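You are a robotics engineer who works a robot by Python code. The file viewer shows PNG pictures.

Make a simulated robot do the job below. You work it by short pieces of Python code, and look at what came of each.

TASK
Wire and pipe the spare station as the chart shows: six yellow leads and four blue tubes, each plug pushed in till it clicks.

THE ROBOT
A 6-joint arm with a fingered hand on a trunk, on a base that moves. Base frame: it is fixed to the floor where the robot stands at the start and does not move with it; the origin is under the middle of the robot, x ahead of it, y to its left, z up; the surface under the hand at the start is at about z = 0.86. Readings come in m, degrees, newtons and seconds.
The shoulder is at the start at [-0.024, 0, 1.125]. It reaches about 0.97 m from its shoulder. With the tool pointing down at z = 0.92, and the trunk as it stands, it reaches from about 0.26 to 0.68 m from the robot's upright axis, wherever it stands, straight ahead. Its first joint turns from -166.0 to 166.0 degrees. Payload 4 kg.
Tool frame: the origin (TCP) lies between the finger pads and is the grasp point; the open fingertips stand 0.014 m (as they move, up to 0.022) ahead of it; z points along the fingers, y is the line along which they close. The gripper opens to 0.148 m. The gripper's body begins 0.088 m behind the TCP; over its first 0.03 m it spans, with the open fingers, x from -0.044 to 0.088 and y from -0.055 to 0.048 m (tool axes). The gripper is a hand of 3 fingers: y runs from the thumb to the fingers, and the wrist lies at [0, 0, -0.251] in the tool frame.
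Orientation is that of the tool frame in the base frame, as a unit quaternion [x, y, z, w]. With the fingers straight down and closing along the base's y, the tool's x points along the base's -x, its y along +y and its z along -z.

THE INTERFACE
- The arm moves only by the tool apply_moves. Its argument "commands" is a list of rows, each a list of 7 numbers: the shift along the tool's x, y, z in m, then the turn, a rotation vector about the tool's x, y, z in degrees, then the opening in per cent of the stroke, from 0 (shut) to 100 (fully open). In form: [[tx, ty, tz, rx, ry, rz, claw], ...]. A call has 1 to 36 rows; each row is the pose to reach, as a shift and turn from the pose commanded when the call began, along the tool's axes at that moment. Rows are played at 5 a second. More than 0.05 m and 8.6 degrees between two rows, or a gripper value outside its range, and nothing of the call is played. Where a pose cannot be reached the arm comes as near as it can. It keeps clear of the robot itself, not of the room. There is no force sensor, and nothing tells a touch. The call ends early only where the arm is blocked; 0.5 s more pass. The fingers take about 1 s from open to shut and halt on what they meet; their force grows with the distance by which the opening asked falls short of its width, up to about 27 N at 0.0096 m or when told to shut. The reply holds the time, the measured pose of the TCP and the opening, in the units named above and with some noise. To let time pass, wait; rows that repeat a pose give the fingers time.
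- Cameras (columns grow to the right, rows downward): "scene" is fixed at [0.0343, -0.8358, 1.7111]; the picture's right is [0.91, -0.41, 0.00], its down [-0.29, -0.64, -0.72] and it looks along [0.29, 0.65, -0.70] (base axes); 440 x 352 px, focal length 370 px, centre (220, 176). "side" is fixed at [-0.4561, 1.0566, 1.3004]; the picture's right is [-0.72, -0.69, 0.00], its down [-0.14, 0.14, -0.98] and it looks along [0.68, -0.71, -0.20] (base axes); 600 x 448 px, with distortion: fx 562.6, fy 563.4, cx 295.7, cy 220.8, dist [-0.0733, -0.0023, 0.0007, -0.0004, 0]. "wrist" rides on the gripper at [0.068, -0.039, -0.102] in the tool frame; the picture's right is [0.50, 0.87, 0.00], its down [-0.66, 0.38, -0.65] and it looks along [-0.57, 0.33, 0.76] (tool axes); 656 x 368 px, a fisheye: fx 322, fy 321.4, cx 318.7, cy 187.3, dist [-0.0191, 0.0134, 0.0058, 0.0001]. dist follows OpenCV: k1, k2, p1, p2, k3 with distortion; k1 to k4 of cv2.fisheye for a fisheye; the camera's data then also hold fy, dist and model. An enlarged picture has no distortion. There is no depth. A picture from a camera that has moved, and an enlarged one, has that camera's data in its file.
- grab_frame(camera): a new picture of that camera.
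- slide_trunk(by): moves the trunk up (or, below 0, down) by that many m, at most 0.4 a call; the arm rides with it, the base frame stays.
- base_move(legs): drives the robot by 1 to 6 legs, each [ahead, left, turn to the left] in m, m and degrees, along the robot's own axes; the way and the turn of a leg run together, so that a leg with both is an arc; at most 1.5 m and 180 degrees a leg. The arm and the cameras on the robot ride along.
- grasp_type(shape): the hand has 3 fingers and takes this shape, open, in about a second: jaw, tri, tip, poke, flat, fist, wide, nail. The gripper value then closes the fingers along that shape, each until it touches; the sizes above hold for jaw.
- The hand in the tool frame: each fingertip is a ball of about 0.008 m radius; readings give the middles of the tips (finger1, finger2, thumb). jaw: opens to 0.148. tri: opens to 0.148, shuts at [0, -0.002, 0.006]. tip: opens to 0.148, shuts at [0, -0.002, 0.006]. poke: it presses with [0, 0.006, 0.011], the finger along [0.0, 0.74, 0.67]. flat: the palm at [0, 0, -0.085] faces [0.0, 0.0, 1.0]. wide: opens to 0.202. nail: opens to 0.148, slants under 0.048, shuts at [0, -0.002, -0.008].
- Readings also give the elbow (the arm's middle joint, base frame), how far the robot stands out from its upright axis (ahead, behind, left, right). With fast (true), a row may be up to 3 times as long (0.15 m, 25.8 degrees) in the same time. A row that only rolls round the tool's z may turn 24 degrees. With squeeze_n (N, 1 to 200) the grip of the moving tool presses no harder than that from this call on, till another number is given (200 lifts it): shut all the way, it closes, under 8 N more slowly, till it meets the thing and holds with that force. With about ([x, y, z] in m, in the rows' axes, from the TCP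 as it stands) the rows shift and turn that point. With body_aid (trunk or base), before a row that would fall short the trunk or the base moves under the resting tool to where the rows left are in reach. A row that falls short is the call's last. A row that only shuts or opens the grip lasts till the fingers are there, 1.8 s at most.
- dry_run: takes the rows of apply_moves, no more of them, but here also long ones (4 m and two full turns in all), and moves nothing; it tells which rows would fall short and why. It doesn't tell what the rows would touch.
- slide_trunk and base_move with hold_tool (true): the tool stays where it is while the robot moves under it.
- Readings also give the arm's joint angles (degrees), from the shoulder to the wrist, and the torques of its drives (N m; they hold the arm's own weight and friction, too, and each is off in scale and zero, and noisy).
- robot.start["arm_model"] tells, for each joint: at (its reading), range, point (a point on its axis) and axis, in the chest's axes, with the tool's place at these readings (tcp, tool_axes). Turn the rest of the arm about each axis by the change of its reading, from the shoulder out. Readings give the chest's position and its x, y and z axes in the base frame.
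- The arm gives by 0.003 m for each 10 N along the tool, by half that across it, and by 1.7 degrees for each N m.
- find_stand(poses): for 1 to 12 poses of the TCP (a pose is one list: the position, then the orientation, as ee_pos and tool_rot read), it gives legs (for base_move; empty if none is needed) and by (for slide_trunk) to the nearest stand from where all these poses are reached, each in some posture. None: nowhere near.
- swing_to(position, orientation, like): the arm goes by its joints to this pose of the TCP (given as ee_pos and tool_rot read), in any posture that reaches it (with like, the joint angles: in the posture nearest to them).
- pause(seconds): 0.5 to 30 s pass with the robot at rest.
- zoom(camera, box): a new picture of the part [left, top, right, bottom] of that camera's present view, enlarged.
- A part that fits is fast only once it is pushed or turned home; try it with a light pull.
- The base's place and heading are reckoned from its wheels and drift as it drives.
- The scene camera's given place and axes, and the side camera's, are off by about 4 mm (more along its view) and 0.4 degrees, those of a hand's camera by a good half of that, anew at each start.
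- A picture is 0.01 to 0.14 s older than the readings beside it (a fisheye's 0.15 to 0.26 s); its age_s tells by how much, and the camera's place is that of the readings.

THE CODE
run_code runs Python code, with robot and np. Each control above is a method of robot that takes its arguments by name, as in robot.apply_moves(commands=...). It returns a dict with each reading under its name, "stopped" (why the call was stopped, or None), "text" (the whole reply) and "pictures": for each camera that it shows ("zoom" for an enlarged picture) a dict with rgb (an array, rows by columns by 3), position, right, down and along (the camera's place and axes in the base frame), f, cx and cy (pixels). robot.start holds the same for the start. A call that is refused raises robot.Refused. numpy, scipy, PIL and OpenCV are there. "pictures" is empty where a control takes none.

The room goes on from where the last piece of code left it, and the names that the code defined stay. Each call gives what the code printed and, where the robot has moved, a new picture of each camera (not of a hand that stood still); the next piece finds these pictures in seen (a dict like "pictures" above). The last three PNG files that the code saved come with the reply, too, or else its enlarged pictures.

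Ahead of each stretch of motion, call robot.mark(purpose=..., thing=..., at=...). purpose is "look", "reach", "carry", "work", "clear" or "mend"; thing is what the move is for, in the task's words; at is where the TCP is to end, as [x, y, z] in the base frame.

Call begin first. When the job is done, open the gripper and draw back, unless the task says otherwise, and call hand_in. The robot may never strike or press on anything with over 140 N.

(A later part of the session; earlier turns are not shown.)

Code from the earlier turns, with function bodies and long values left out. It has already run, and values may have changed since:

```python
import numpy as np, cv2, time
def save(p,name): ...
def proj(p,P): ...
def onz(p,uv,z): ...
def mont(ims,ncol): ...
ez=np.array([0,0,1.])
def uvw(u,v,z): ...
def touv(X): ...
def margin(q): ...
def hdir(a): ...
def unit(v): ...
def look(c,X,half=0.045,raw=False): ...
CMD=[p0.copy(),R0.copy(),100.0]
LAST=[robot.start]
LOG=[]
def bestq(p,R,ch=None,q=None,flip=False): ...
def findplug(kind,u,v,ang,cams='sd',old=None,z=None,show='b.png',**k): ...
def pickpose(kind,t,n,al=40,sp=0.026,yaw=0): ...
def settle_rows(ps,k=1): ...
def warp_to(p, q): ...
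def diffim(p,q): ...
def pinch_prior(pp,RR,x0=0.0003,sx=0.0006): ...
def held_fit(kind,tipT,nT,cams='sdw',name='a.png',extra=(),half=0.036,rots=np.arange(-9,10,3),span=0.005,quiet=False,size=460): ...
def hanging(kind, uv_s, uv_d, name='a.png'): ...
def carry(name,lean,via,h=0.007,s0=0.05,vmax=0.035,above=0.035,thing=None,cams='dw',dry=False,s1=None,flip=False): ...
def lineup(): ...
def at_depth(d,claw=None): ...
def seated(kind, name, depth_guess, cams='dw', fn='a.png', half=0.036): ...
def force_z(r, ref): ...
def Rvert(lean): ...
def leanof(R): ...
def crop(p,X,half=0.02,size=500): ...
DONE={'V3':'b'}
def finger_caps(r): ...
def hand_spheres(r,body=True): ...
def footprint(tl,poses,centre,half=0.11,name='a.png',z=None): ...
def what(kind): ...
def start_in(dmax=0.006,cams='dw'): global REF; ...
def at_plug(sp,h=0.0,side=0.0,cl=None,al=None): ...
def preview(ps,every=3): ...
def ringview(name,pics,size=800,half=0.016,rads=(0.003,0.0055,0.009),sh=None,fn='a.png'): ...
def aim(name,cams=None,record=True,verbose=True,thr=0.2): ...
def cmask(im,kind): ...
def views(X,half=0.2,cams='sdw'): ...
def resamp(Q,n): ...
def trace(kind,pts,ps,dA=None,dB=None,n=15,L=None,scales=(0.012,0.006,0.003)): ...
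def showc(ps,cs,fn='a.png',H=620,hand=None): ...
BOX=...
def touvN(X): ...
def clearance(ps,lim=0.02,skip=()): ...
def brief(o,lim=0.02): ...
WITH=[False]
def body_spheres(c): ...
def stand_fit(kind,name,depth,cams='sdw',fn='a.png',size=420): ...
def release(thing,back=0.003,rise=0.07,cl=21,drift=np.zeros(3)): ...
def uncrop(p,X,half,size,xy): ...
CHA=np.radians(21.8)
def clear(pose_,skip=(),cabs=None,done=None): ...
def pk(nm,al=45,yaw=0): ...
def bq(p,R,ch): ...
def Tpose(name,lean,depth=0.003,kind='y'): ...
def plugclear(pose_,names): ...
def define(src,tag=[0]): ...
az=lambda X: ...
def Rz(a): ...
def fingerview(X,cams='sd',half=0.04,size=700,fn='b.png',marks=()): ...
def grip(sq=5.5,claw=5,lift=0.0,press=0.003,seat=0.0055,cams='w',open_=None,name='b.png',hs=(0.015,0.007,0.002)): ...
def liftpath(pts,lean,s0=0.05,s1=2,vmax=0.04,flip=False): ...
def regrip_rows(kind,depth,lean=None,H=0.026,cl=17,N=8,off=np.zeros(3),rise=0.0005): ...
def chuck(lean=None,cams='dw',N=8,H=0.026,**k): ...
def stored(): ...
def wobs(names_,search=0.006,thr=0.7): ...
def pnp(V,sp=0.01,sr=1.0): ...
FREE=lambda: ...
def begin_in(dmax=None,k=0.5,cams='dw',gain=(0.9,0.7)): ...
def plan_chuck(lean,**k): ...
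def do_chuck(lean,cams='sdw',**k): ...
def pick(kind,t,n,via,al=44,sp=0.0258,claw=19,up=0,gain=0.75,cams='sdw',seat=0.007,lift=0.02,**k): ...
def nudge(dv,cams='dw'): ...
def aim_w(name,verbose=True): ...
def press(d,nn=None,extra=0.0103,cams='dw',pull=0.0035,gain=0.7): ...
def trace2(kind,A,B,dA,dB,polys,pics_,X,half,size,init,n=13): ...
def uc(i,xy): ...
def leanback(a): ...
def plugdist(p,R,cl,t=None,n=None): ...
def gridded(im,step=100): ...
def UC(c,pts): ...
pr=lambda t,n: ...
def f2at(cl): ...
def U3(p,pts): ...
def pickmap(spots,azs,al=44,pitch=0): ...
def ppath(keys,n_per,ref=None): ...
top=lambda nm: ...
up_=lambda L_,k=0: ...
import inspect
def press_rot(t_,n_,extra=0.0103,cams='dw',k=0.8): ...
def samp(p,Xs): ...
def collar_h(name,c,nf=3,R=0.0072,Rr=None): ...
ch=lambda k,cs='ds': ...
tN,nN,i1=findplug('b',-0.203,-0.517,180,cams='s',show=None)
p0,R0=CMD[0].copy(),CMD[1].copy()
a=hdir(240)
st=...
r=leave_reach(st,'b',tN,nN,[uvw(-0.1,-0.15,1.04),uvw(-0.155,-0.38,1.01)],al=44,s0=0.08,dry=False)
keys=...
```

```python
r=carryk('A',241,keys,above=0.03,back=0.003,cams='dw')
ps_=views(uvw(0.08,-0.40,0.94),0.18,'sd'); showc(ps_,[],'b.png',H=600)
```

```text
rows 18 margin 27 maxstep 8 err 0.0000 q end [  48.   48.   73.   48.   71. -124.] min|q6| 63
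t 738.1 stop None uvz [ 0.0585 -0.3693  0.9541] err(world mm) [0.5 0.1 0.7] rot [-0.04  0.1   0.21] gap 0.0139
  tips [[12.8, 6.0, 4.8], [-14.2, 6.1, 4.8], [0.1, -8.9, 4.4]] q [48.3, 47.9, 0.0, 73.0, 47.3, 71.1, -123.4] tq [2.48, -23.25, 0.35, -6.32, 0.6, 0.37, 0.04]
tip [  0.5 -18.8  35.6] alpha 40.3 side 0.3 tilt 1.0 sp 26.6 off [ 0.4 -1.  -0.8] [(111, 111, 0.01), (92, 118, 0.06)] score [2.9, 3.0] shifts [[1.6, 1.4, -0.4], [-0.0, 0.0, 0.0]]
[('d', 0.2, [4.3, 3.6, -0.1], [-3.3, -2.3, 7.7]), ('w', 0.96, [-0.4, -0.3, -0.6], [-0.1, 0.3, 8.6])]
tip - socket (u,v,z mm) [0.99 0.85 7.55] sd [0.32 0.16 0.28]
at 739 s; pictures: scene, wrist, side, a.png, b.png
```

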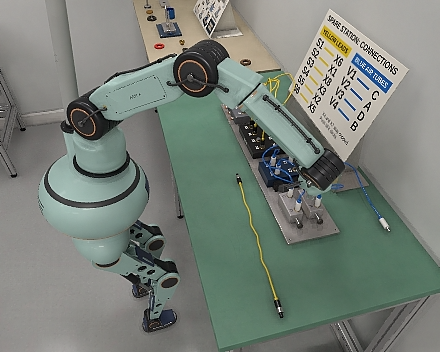

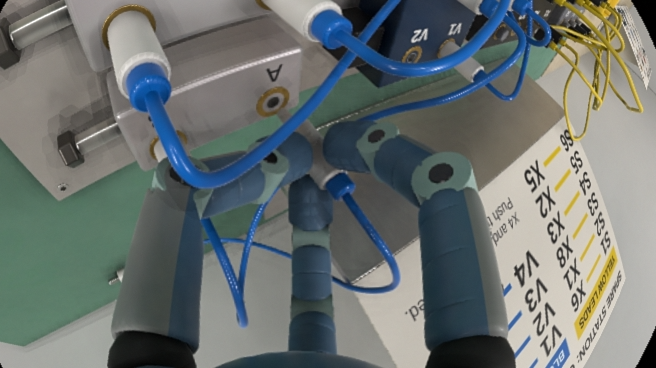

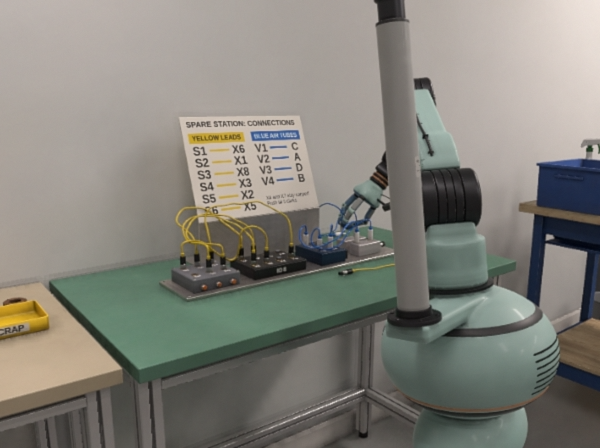

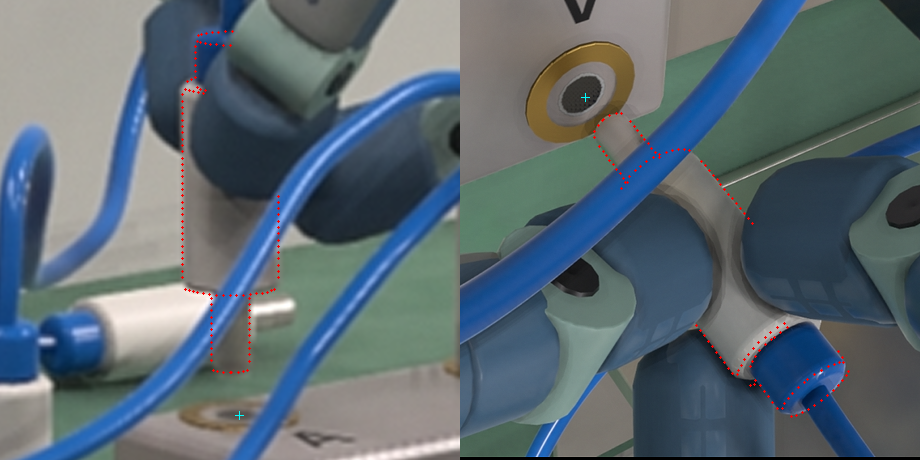

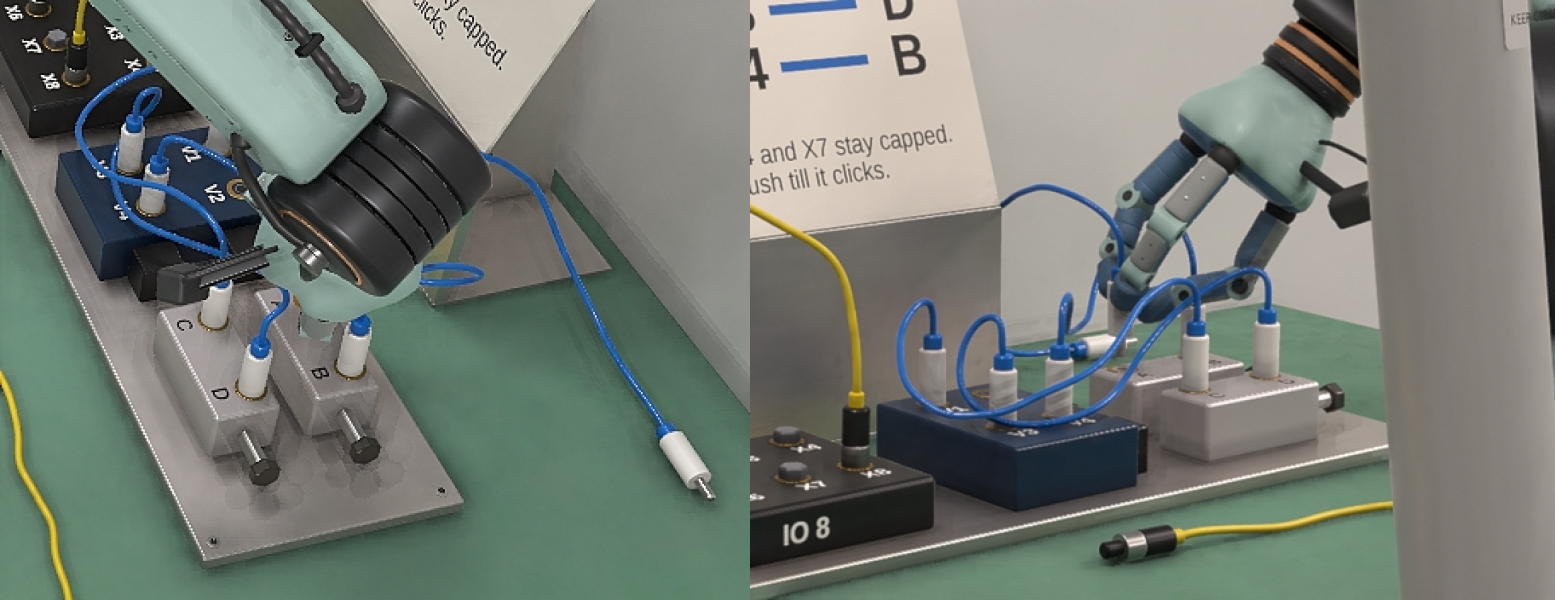

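```python
X=uvw(0.19,-0.47,0.867); p=look('s',X,0.16); save(gridded(crop(p,X,0.15,950)),'a.png'); print(BOX, CHA)
```

```text
{'S': (-0.036, 0.082, 0.07, 0.19, 0.9045), 'X': (-0.036, 0.082, -0.14, 0.02, 0.9005), 'V': (-0.036, 0.082, -0.28, -0.2, 0.9065), 'cyl': (-0.025, 0.075, -0.435, -0.345, 0.9065), 'sol': (-0.02, 0.07, -0.305, -0.28, 0.9), 'plate': (-0.057, 0.102, -0.5, 0.22, 0.868), 'stand': (0.155, 0.3, -0.352, 0.074, 0.993), 'table': (-0.31, 0.29, -0.72, 0.42, np.float64(0.8596216626382199))} 0.38048177693476387
at 739 s; pictures: a.png
```

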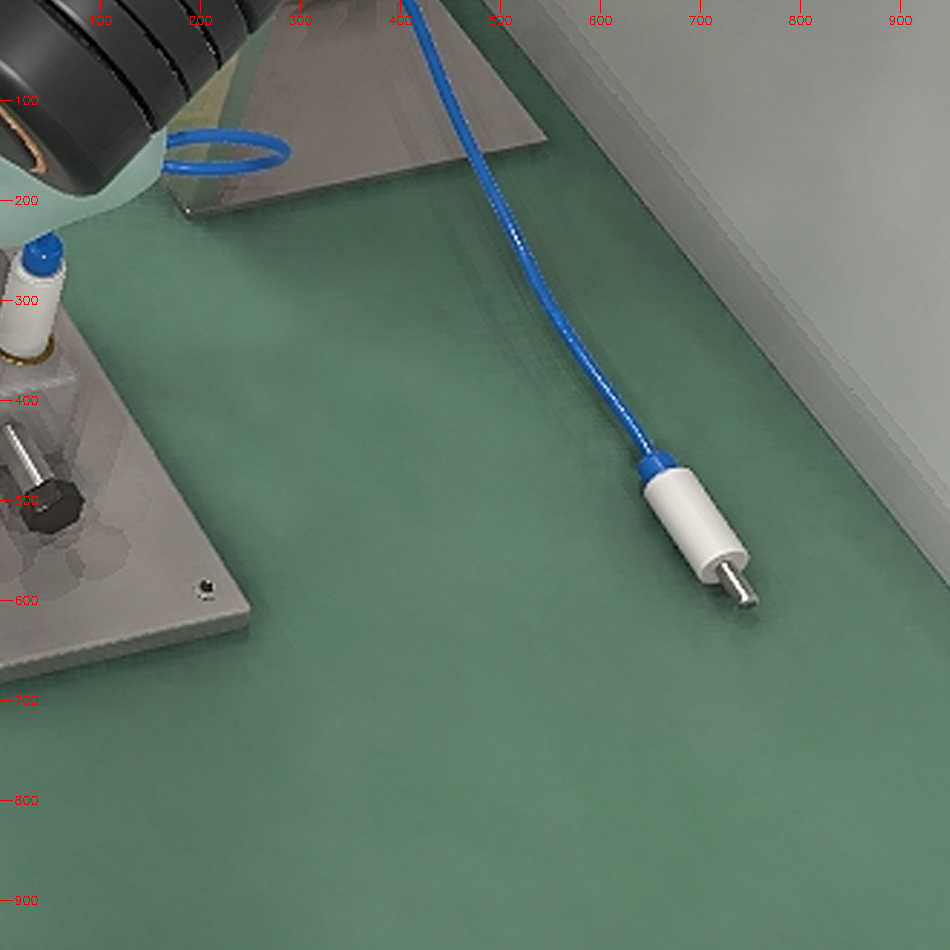

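```python
tF,nF,_=fromcrop('b',p,X,0.15,950,(750,601),(655,462),cams='s')
WITH[0]=False
for al in (44,50,56,65):
  for yaw in (0,15,30):
    pg,R,pin,nh=pickpose('b',tF,nF,al,0.026,yaw); q=bestq(pg,R); print(al,yaw,None if q is None else (q.round(0).tolist(),round(margin(q))),brief(clear((pg,R,19)),0.04),touv(pg+R@[0,0,-0.251]).round(3))
pickmap([(0.22,-0.52),(0.19,-0.52),(0.16,-0.52),(0.16,-0.56),(0.13,-0.56),(0.19,-0.56),(0.22,-0.56)],[270,285,300,315,330,345,0],kind='b')
WITH[0]=True; print(LAST[0]['stands out'],LAST[0]['trunk travel left (down, up)'],LAST[0]['robot x, y, heading'])
```

```text
tip uv [ 0.2407 -0.5322  0.8669] ang -92.8 pitch -0.1 [(169, 171, 0.01)] score 4.9
44 0 None chart -98 stand -14 table -2 cV4 33 [ 0.251 -0.314  1.054]
44 15 None chart -83 stand -14 table -2 cV4 38 [ 0.205 -0.318  1.054]
44 30 ([27.0, 70.0, 41.0, -48.0, 39.0, -101.0], 39) chart -42 stand -11 table -2 cV4 29 [ 0.161 -0.334  1.054]
50 0 None chart -78 table -1 stand 3 [ 0.25  -0.334  1.072]
50 15 None chart -74 table -1 stand 4 [ 0.209 -0.338  1.072]
50 30 ([28.0, 73.0, 31.0, -34.0, 45.0, -116.0], 29) chart -45 table -1 stand 9 cV4 37 [ 0.17  -0.352  1.072]
56 0 None chart -56 table -1 stand 22 [ 0.249 -0.356  1.088]
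56 15 None chart -53 table -1 stand 23 [ 0.214 -0.359  1.088]
56 30 None chart -38 table -1 stand 29 [ 0.18  -0.371  1.088]
65 0 None chart -20 table -0 [ 0.248 -0.392  1.106]
65 15 None chart -18 table -0 [ 0.221 -0.394  1.106]
65 30 None chart -9 table -0 [ 0.196 -0.403  1.106]
(0.22, -0.52) 270:-- 285:chart-55(m25) 300:chart-13(m49) 315:cV4-4(m57) 330:cV4-7(m10) 345:cV416(m57) 0:cV449(m50)
(0.19, -0.52) 270:-- 285:chart-27(m45) 300:cV4-12(m58) 315:cV4-19(m61) 330:cV4-7(m62) 345:cV421(m61) 0:plate36(m57)
(0.16, -0.52) 270:chart-42(m38) 285:cV4-20(m57) 300:cV4-29(m62) 315:cV4-22(m65) 330:cV43(m24) 345:plate23(m64) 0:plate15(m60)
(0.16, -0.56) 270:chart-26(m26) 285:cV4-2(m52) 300:cV4-9(m60) 315:cV410(m62) 330:plate35(m62) 345:plate24(m60) 0:plate19(m56)
(0.13, -0.56) 270:chart-6(m46) 285:cV4-18(m59) 300:cV4-3(m63) 315:plate24(m47) 330:plate14(m40) 345:plate10(m63) 0:plate16(m59)
(0.19, -0.56) 270:-- 285:chart-12(m37) 300:cV4-3(m54) 315:cV4-2(m58) 330:cV425(m48) 345:plate46(m57) 0:plate40(m50)
(0.22, -0.56) 270:-- 285:-- 300:chart10(m40) 315:cV45(m45) 330:cV419(m15) 345:cV451(m50) 0:plate63(m37)
[0.532, 0.278, 0.354, 0.521] [-0.275, 0.042] [0.098, 0.0849, -0.0]
at 739 s; pictures: b.png
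```

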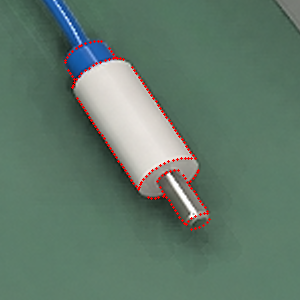

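```python
square(h=0.003,cams='dw')
```

```text
rows 2 margin 44 maxstep 1 err 0.0000 q end [  49.   48.   74.   49.   71. -125.] min|q6| 71
t 739.5 stop None uvz [ 0.0565 -0.3707  0.9486] err(world mm) [-0.1  0.1 -0.4] rot [0.2  0.38 0.02] gap 0.013
  tips [[13.3, 4.2, 5.0], [-13.6, 4.9, 5.2], [0.1, -8.9, 4.4]] q [48.7, 48.5, 0.0, 73.2, 48.4, 71.2, -124.8] tq [1.68, -22.99, 0.22, -6.25, 0.6, 0.49, 0.1]
tip [  0.3 -18.8  36.2] alpha 39.5 side 0.1 tilt 0.6 sp 27.1 off [ 0.3 -1.1 -0.9] [(115, 117, 0.1), (103, 114, 0.05)] score [3.4, 2.9] shifts [[1.6, 0.9, 1.1], [0.0, -0.0, 0.0]]
[('d', 0.2, [4.3, 3.6, -0.1], [-4.2, -3.0, 3.8]), ('w', 0.87, [-0.9, -0.2, -1.2], [-0.6, -0.2, 3.7])]
tip - socket (u,v,z mm) [0.04 0.03 3.31] sd [0.33 0.16 0.27]
at 740 s; pictures: scene, wrist, side, a.png
```

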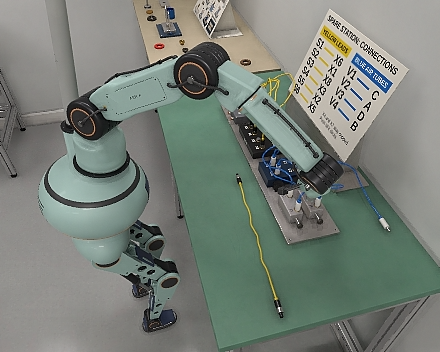

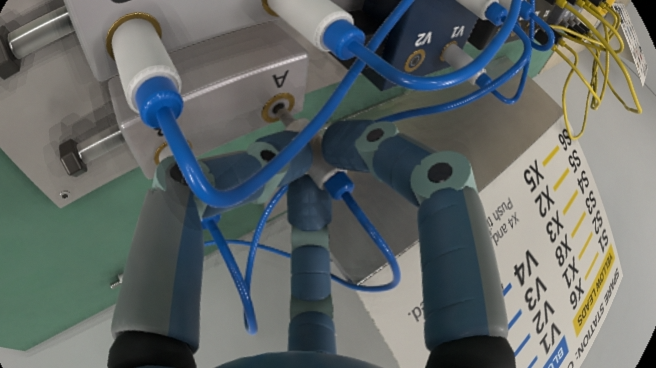

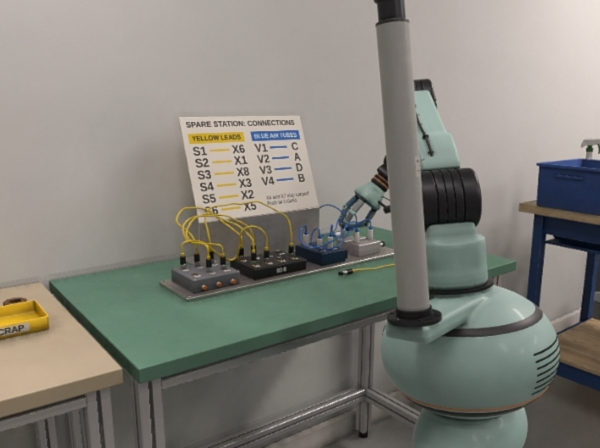

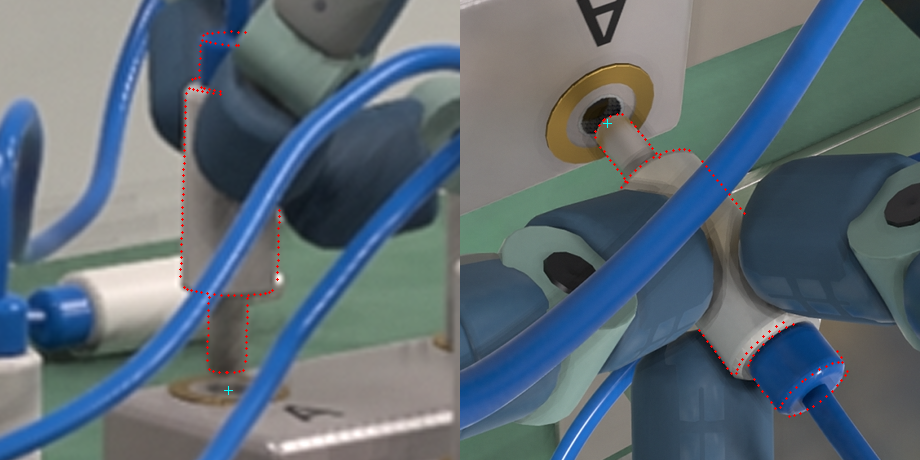

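```python
d,nn=begin_in(dmax=0.006,cams='dw',k=0.7,gain=(0.88,0.88))
```

```text
rows 7 margin 45 maxstep 1 err 0.0000 q end [  48.   49.   74.   48.   70. -126.] min|q6| 70
t 741.8 stop None uvz [ 0.0552 -0.3702  0.9419] err(world mm) [-1.4  0.5  2.2] rot [ 0.02  0.02 -0.07] gap 0.0139
  tips [[13.1, 5.5, 4.9], [-13.5, 6.0, 5.8], [-0.3, -9.5, 3.4]] q [48.5, 48.9, 0.0, 73.7, 48.4, 70.2, -125.4] tq [1.6, -20.63, 0.27, -5.48, 0.03, 0.13, 0.02]
force [-0.  -0.1  3.8]
tip [  1.3 -19.6  33.7] alpha 44.4 side 1.9 tilt 4.9 sp 25.9 off [ 0.1 -0.2 -0.2] [(110, 122, 0.11), (102, 116, 0.1)] score [3.2, 2.2] shifts [[1.3, 0.8, 1.4], [0.0, -0.0, 0.0]]
[('d', 0.19, [4.3, 3.6, -0.1], [-7.2, -4.2, -2.8]), ('w', 0.79, [-1.0, -0.3, -1.5], [-3.2, -1.1, -2.9])]
tip - socket (u,v,z mm) [-2.55 -1.42 -3.21] sd [0.34 0.16 0.26]
depth 3.25 top leans (u,v deg) [0.1 1. ] [(113, 114, 0.02), (89, 98, 0.06)] [[0.0, 0.0, -0.0], [-0.6, -0.1, -1.6]]
at 742 s; pictures: scene, wrist, side, a.png
```

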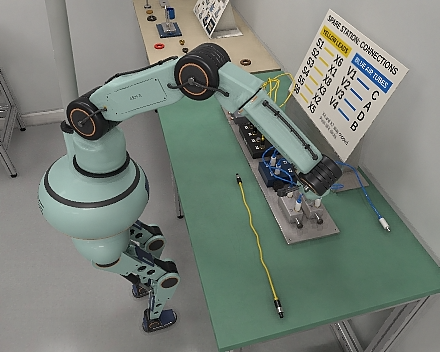

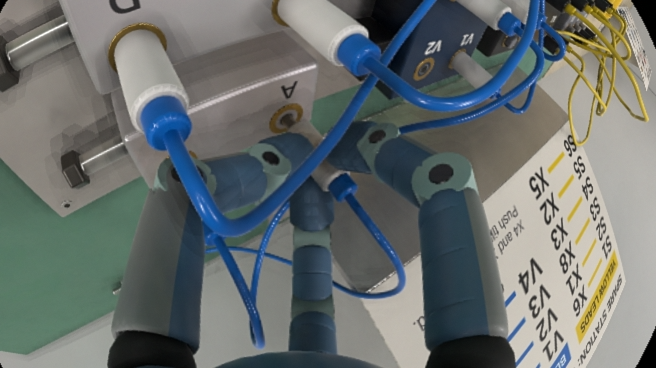

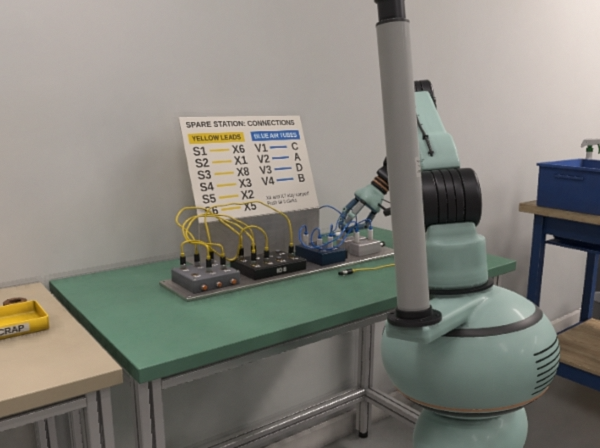

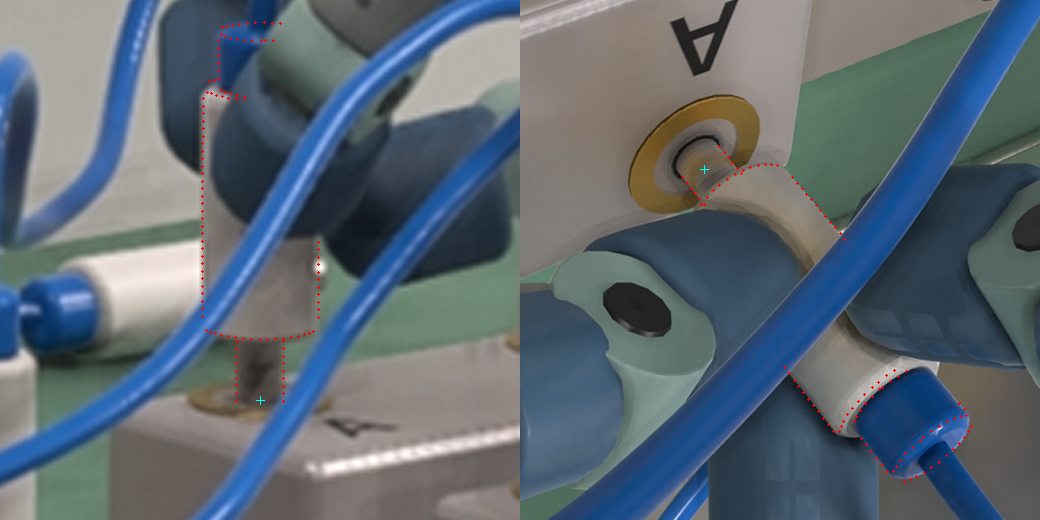

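```python
ps=stand_up(229,H=0.025,dry=True)
d,nn=stand_up(229,H=0.025,cams='sdw')
```

```text
g0 [-0.   8.6  5. ] h0 25.0
rows 9 margin 45 maxstep 8 err 0.0000 q end [ 33.  41.  74.   5.  58. -75.] min|q6| 57
clear mm(row): cV4 -2(10) cV3 -1(5) cyl 6(0) pD 9(1) cV1 9(0) pB 11(0)
g0 [-0.   8.6  5. ] h0 25.0
rows 9 margin 45 maxstep 8 err 0.0000 q end [ 33.  41.  74.   5.  58. -75.] min|q6| 57
t 744.1 stop None uvz [ 0.0606 -0.3635  0.9481] err(world mm) [-0.6 -0.5  0.6] rot [0.05 0.1  0.04] gap 0.0204
  tips [[12.1, 6.8, 4.4], [-14.2, 7.2, 4.0], [0.0, -13.5, 3.9]] q [33.2, 41.3, 0.0, 74.3, 4.8, 58.1, -75.3] tq [1.29, -21.92, 0.11, -7.09, -0.22, 0.18, 0.02]
depth 2.76 top leans (u,v deg) [1.5 0.5] [(59, 60, 0.02), (108, 108, 0.01), (92, 105, 0.09)] [[-0.0, -0.0, -0.0], [-0.0, -0.0, 0.0], [-1.5, -1.1, -0.7]]
axis in hand [-0.6  2.5]
at 744 s; pictures: scene, wrist, side, a.png
```

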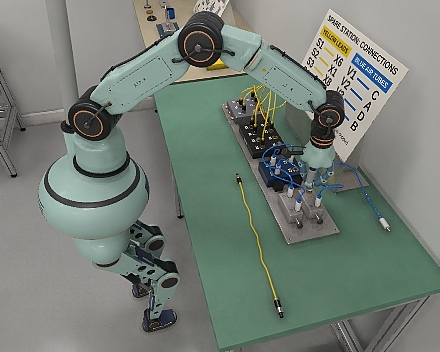

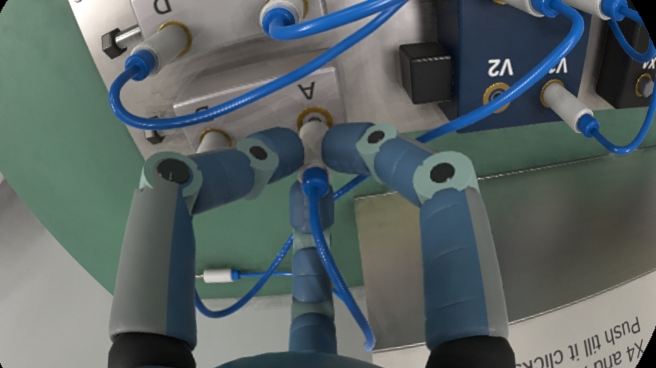

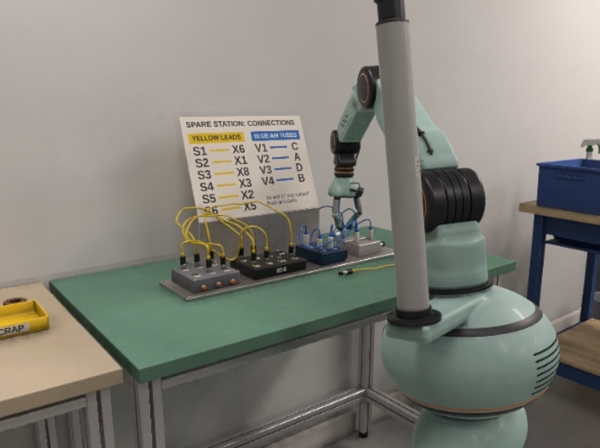

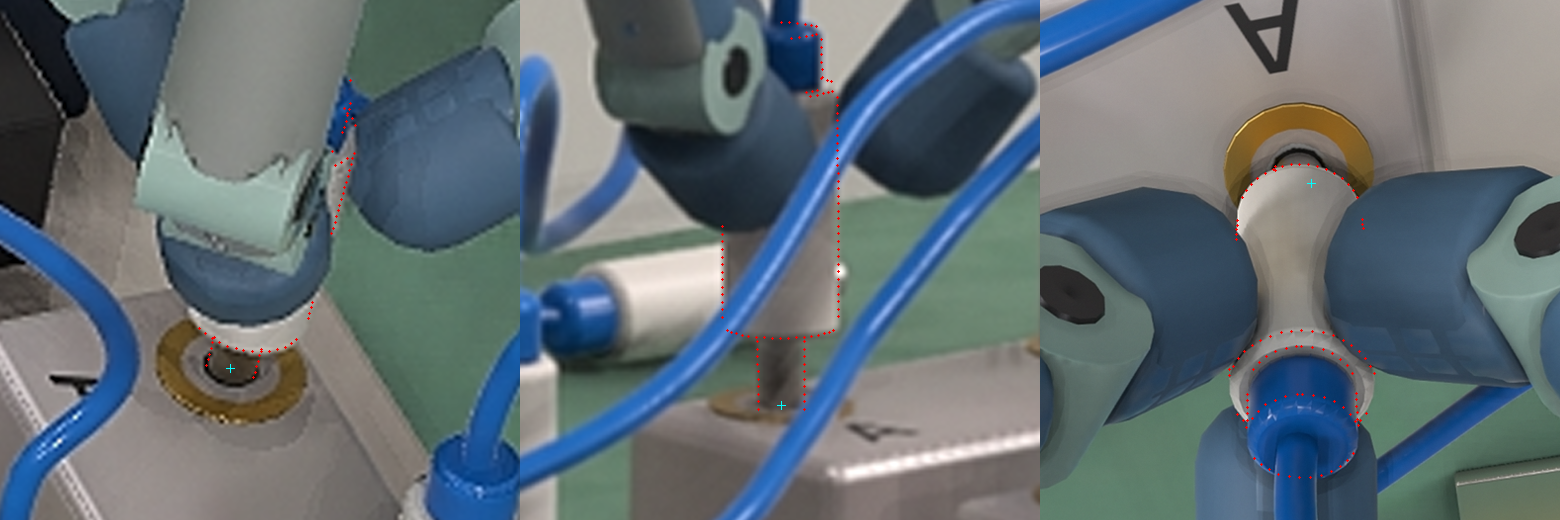

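```python
d,nn=shut_c(k=0.6)
```

```text
t 744.7 stop None uvz [ 0.0617 -0.3629  0.9475] err(world mm) [-0.5 -0.5 -0. ] rot [ 0.1  -0.05  0.04] gap 0.019
  tips [[10.7, 5.2, 2.8], [-12.9, 6.0, 3.9], [-0.2, -11.2, 2.6]] q [33.1, 41.3, 0.0, 74.3, 4.8, 58.1, -75.3] tq [0.95, -22.47, 0.41, -6.74, -0.06, 0.11, -0.03]
depth 2.56 top leans (u,v deg) [1.9 0.8] [(48, 49, 0.02), (97, 99, 0.01), (73, 79, 0.13)] [[-0.0, -0.0, -0.0], [0.0, 0.0, 0.0], [-0.3, -1.0, -1.3]]
axis in hand [-0.2  1.5]
at 745 s; pictures: scene, wrist, side, b.png
```

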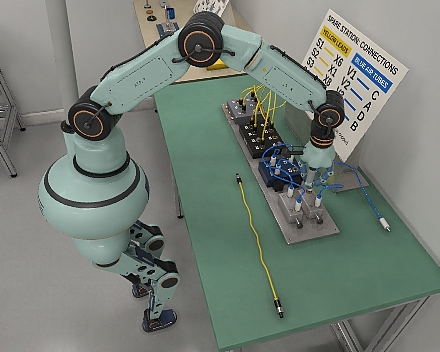

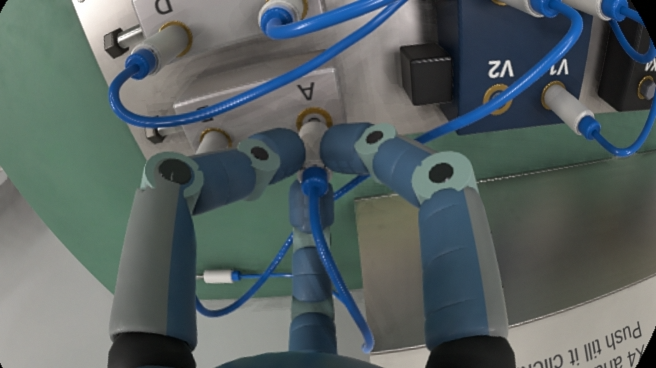

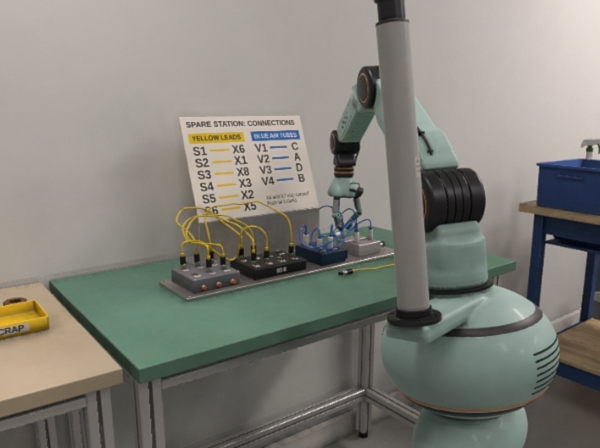

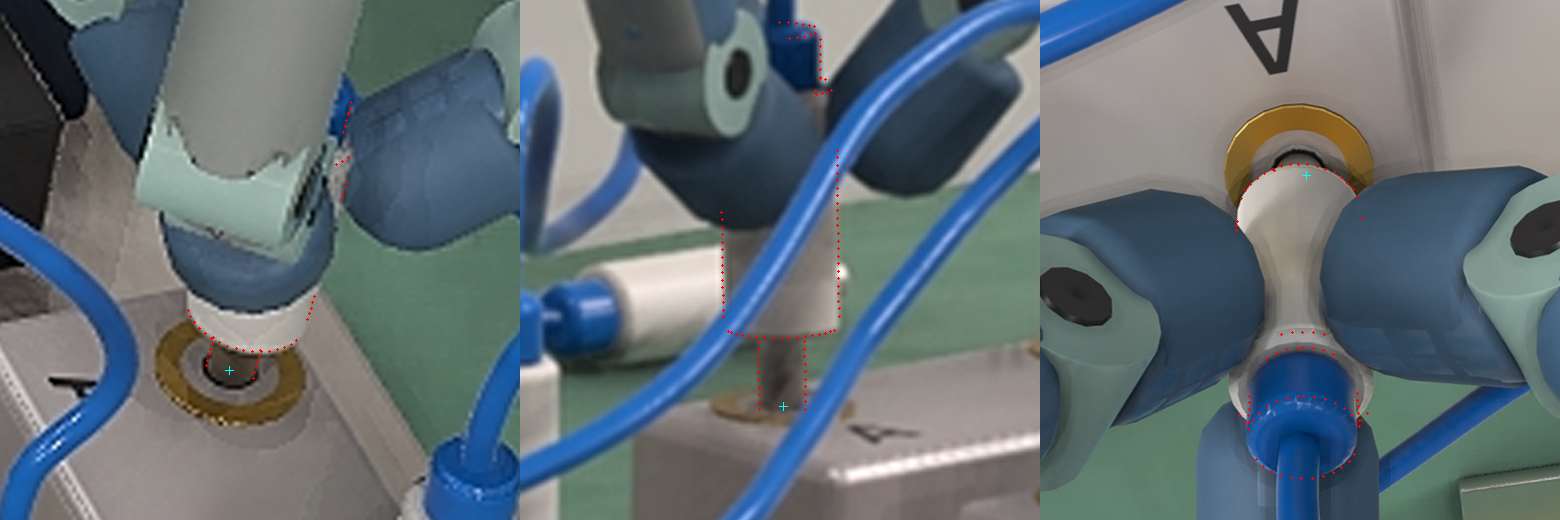

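```python
print(press(d,nn,cams='sdw',gain=0.75))
```

```text
t 746.2 stop None uvz [ 0.0617 -0.3626  0.9353] err(world mm) [ 0.2 -0.1  8.8] rot [-0.1  -0.21  0.04] gap 0.0193
  tips [[11.0, 3.7, 3.2], [-11.8, 5.8, 2.6], [0.2, -10.4, 3.3]] q [33.1, 42.2, 0.0, 74.9, 4.9, 56.3, -75.4] tq [0.93, -11.13, -0.18, -1.72, 0.05, -0.32, 0.04]
push force [-1.8  0.8 18.8] hand moved 12.2
depth 13.62 top leans (u,v deg) [1.9 0.6] [(23, 23, 0.12), (76, 76, 0.12), (79, 91, 0.14)] [[0.0, 0.0, 0.0], [0.0, 0.0, -0.0], [-2.0, -0.3, -2.7]]
t 747.7 stop None uvz [ 0.0606 -0.3621  0.9379] err(world mm) [-0.8  0.6 -0.4] rot [-0.1   0.05  0.04] gap 0.0188
  tips [[10.7, 5.4, 3.4], [-13.3, 4.3, 4.3], [-0.6, -11.2, 2.8]] q [33.1, 41.9, 0.0, 74.8, 4.9, 56.9, -75.4] tq [1.6, -26.87, 0.4, -9.26, -0.04, -0.21, 0.05]
pull force [-1.3  0.4 -6.6]
depth 13.45 top leans (u,v deg) [0.2 1.3] [(32, 32, 0.11), (77, 79, 0.03), (68, 78, 0.15)] [[0.0, 0.0, 0.0], [0.0, 0.0, -0.0], [-0.0, -1.1, 0.4]]
(np.float64(0.013624707548379744), np.float64(0.013454818177937478))
at 748 s; pictures: scene, wrist, side, a.png
```

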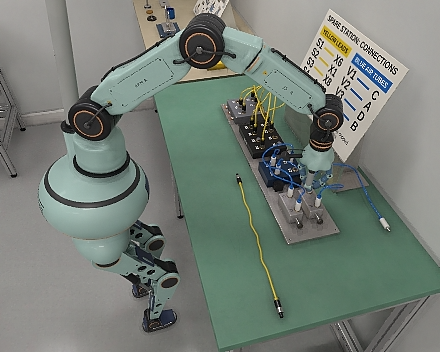

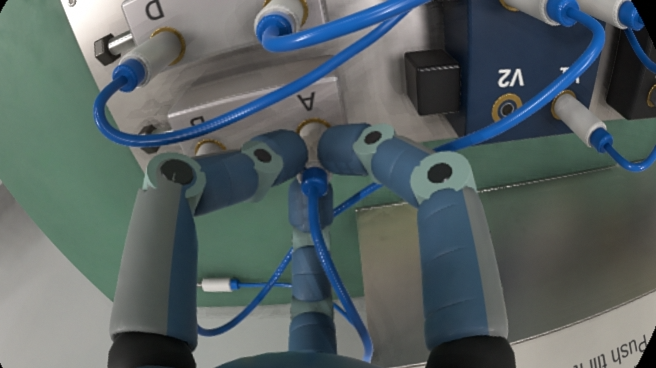

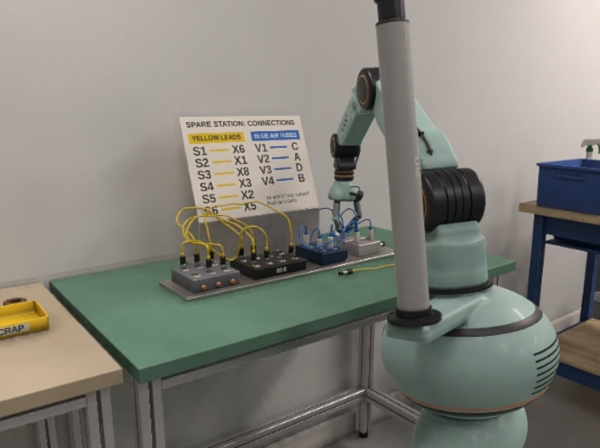

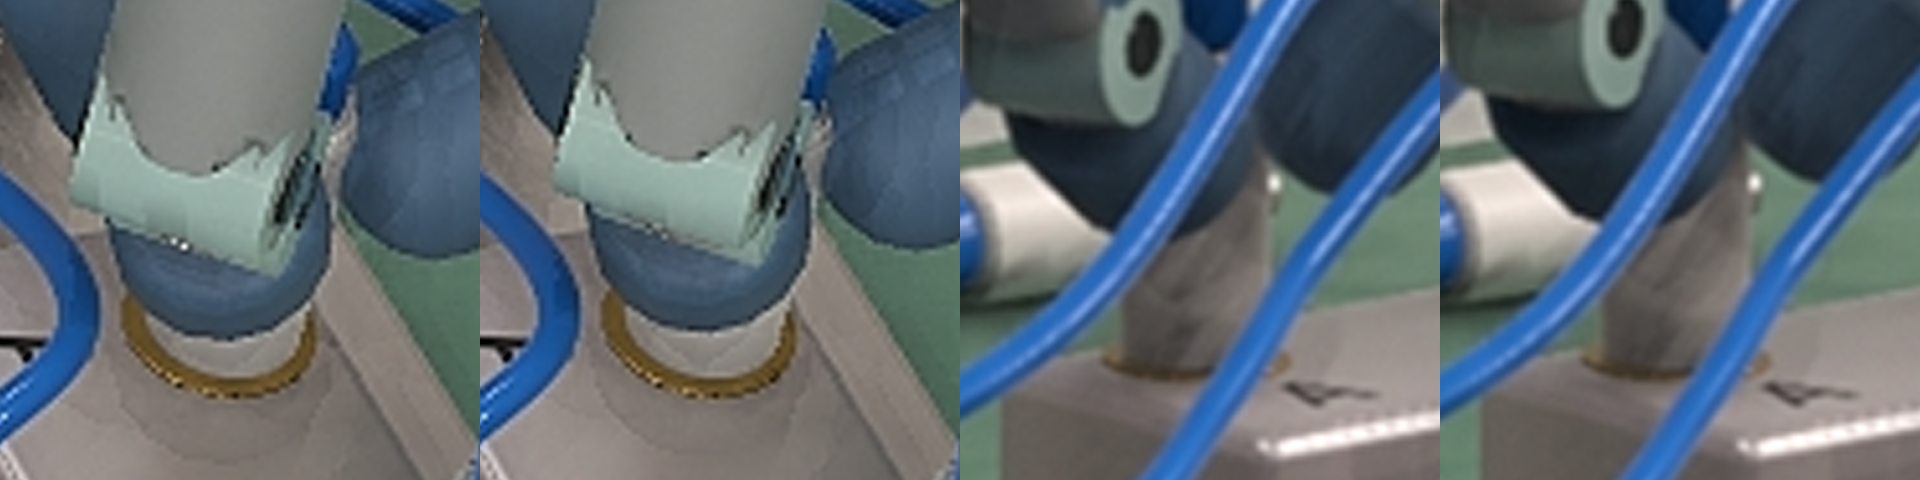

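```python
DONE['A']='b'; WITH[0]=False
Xv=uvw(0.14,-0.42,0.93); TP={c:look(c,Xv,0.18) for c in 'sd'}
save(mont([gridded(crop(TP[c],Xv,0.16,950)) for c in 'sd'],2),'a.png')
U=touv(tF); tF,nF,_=findplug('b',U[0],U[1],267,cams='s')
```

```text
tip uv [ 0.2412 -0.5323  0.867 ] ang -93.2 pitch 0.0 [(170, 171, 0.01)] score 5.0
at 748 s; pictures: a.png, b.png
```

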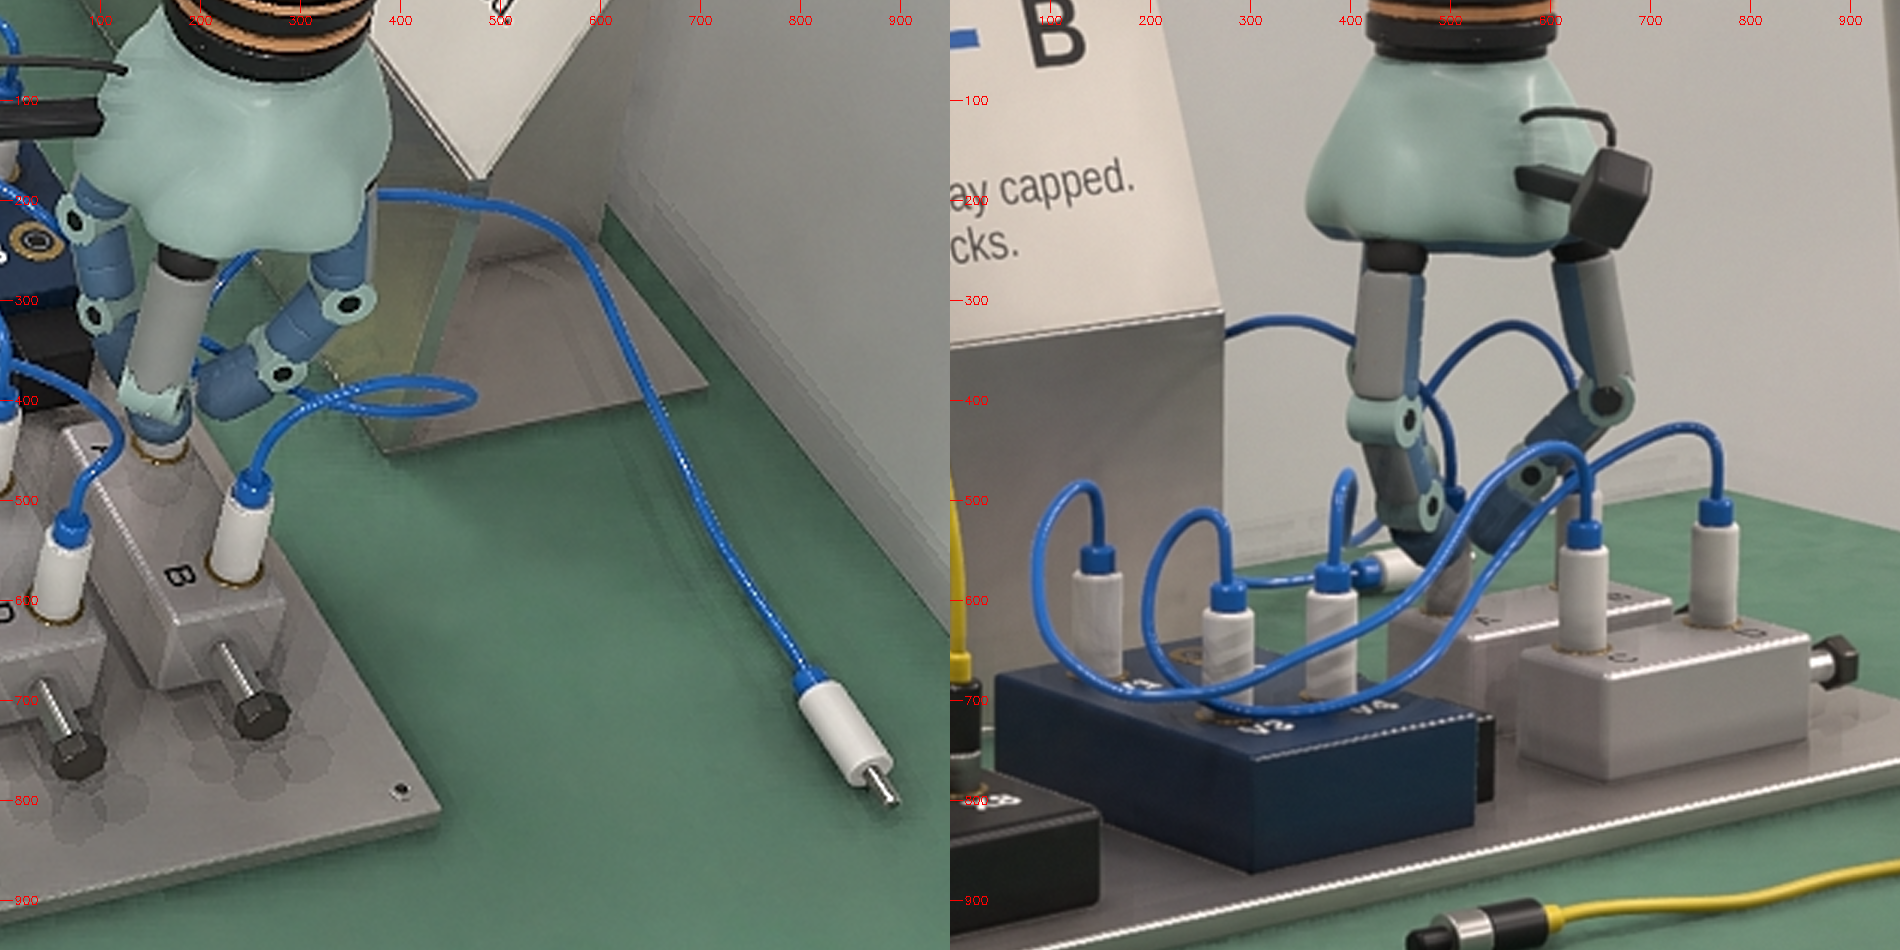

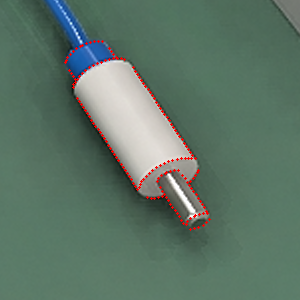

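```python
def ray(c,xy):
    p=TP[c]; uv=uncrop(p,Xv,0.16,950,xy); a=onz(p,uv,0.5); return touv(p['position']),unit(touv(a)-touv(p['position']))
for c,pts in (('s',[(640,185),(800,385),(945,560)]),('s',[(625,195),(800,405),(945,585)]),('d',[(280,520),(400,505)]),('d',[(280,545),(400,528)])):
    for xy in pts:
        o,dd=ray(c,xy); print(c,xy,[ (u,np.round((o+dd*(u-o[0])/dd[0])[1:],3).tolist()) for u in (0.29,0.33,0.37,0.45)])
seen_=set()
for r in LOG:
    f=np.array(r['fingertips'])*1000; k=round(f[0,0]/3)
    if k not in seen_ and f[0,0]>18: seen_.add(k); print(r['shape'],r['finger_gap'],f.round(1).tolist())
```

```text
Traceback (most recent call last):
  File "code410", line 5, in <module>
    o,dd=ray(c,xy); print(c,xy,[ (u,np.round((o+dd*(u-o[0])/dd[0])[1:],3).tolist()) for u in (0.29,0.33,0.37,0.45)])
         ~~~^^^^^^
  File "code410", line 2, in ray
    p=TP[c]; uv=uncrop(p,Xv,0.16,950,xy); a=onz(p,uv,0.5); return touv(p['position']),unit(touv(a)-touv(p['position']))
                                            ~~~^^^^^^^^^^
  File "code410", line 2, in ray
    p=TP[c]; uv=uncrop(p,Xv,0.16,950,xy); a=onz(p,uv,0.5); return touv(p['position']),unit(touv(a)-touv(p['position']))
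      ~~^^^
TypeError: unhashable type: 'dict'
at 748 s; pictures: none, as the robot has not moved
```

```python
import dis
users=[k for k,f in list(globals().items()) if inspect.isfunction(f) and ('ray' in f.__code__.co_names or any(hasattr(c,'co_names') and 'ray' in c.co_names for c in f.__code__.co_consts))]; print(users)
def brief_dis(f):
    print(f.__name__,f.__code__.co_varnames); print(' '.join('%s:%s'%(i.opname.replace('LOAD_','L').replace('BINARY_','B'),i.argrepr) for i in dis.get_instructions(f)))
brief_dis(onz); brief_dis(proj); brief_dis(uncrop)
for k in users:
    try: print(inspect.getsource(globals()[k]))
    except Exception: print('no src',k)
```

```text
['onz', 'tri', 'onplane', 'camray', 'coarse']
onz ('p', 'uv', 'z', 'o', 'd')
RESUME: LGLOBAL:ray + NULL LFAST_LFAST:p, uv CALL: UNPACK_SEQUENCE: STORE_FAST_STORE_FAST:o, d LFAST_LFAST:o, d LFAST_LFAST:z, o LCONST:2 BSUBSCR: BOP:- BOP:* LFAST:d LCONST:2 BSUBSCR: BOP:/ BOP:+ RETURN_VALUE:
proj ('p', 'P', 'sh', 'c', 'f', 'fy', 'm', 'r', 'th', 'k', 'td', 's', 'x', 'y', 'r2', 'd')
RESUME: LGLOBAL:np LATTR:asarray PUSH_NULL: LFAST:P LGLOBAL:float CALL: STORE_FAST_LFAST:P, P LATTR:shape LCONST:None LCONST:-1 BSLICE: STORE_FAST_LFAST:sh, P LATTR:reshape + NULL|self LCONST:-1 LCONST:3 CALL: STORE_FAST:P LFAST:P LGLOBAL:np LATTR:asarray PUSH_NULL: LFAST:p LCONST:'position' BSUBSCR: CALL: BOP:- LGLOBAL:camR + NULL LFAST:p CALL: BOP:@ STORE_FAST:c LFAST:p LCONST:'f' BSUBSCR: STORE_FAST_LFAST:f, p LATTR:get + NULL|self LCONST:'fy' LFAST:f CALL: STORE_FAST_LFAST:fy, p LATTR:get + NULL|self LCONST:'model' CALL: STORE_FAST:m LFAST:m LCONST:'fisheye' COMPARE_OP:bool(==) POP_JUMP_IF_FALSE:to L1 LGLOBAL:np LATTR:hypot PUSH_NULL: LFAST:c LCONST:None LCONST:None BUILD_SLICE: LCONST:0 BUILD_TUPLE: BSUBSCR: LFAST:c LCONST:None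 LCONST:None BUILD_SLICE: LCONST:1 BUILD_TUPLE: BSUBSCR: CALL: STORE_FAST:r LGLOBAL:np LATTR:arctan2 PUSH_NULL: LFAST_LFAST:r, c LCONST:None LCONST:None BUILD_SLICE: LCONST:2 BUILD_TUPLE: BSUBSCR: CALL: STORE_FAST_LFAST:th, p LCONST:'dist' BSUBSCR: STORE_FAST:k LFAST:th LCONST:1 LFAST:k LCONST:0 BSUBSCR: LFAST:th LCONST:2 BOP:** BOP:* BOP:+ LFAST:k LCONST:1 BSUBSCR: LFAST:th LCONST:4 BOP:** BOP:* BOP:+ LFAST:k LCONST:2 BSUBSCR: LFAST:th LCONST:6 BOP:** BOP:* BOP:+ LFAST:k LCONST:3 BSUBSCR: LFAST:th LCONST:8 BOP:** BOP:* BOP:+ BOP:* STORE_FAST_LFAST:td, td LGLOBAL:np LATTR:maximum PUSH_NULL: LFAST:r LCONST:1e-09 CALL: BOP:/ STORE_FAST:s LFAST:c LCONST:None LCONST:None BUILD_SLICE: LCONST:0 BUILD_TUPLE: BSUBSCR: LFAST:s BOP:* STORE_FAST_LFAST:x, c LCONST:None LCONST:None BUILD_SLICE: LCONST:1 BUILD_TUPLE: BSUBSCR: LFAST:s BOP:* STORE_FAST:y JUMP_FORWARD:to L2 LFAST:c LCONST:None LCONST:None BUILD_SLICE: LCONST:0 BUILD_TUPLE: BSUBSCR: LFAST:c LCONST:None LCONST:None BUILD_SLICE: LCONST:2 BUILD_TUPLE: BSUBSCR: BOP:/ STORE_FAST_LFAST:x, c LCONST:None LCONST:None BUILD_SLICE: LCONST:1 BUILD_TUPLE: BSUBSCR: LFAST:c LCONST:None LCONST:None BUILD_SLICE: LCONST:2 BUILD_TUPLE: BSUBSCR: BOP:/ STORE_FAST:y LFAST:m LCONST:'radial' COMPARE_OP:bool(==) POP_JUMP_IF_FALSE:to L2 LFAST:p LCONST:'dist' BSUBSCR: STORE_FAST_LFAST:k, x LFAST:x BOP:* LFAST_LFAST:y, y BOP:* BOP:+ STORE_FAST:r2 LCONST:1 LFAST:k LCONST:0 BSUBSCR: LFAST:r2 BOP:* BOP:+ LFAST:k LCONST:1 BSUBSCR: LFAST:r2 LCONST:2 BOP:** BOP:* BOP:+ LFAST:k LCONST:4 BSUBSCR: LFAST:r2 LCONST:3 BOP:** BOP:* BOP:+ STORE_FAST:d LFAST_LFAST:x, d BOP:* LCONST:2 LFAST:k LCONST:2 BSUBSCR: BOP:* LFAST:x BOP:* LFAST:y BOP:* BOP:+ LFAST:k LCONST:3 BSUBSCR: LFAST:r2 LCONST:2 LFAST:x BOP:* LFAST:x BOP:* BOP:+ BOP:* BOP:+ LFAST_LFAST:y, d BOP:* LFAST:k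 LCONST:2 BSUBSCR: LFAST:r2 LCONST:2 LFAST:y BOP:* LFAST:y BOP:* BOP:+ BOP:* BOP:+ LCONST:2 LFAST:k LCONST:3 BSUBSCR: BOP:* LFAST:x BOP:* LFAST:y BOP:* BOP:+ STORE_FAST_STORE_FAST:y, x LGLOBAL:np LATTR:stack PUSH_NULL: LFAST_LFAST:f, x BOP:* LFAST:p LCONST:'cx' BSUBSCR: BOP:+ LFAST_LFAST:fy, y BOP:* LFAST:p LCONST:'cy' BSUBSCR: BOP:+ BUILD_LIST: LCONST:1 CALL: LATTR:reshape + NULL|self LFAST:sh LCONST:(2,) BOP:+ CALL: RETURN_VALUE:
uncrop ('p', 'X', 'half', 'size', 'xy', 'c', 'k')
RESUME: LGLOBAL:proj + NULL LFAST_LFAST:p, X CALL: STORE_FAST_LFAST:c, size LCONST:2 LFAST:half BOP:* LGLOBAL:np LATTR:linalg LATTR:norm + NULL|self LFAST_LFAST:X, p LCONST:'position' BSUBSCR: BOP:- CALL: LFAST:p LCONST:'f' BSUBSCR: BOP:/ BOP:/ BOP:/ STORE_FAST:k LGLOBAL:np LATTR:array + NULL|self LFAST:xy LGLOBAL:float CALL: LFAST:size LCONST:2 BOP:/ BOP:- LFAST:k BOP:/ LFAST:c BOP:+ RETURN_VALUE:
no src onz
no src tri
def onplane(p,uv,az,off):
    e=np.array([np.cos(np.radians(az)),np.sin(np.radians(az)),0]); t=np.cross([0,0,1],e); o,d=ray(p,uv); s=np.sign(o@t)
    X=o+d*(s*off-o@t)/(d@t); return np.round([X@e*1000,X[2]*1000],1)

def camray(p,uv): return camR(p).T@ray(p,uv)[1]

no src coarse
at 748 s; pictures: none, as the robot has not moved
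```

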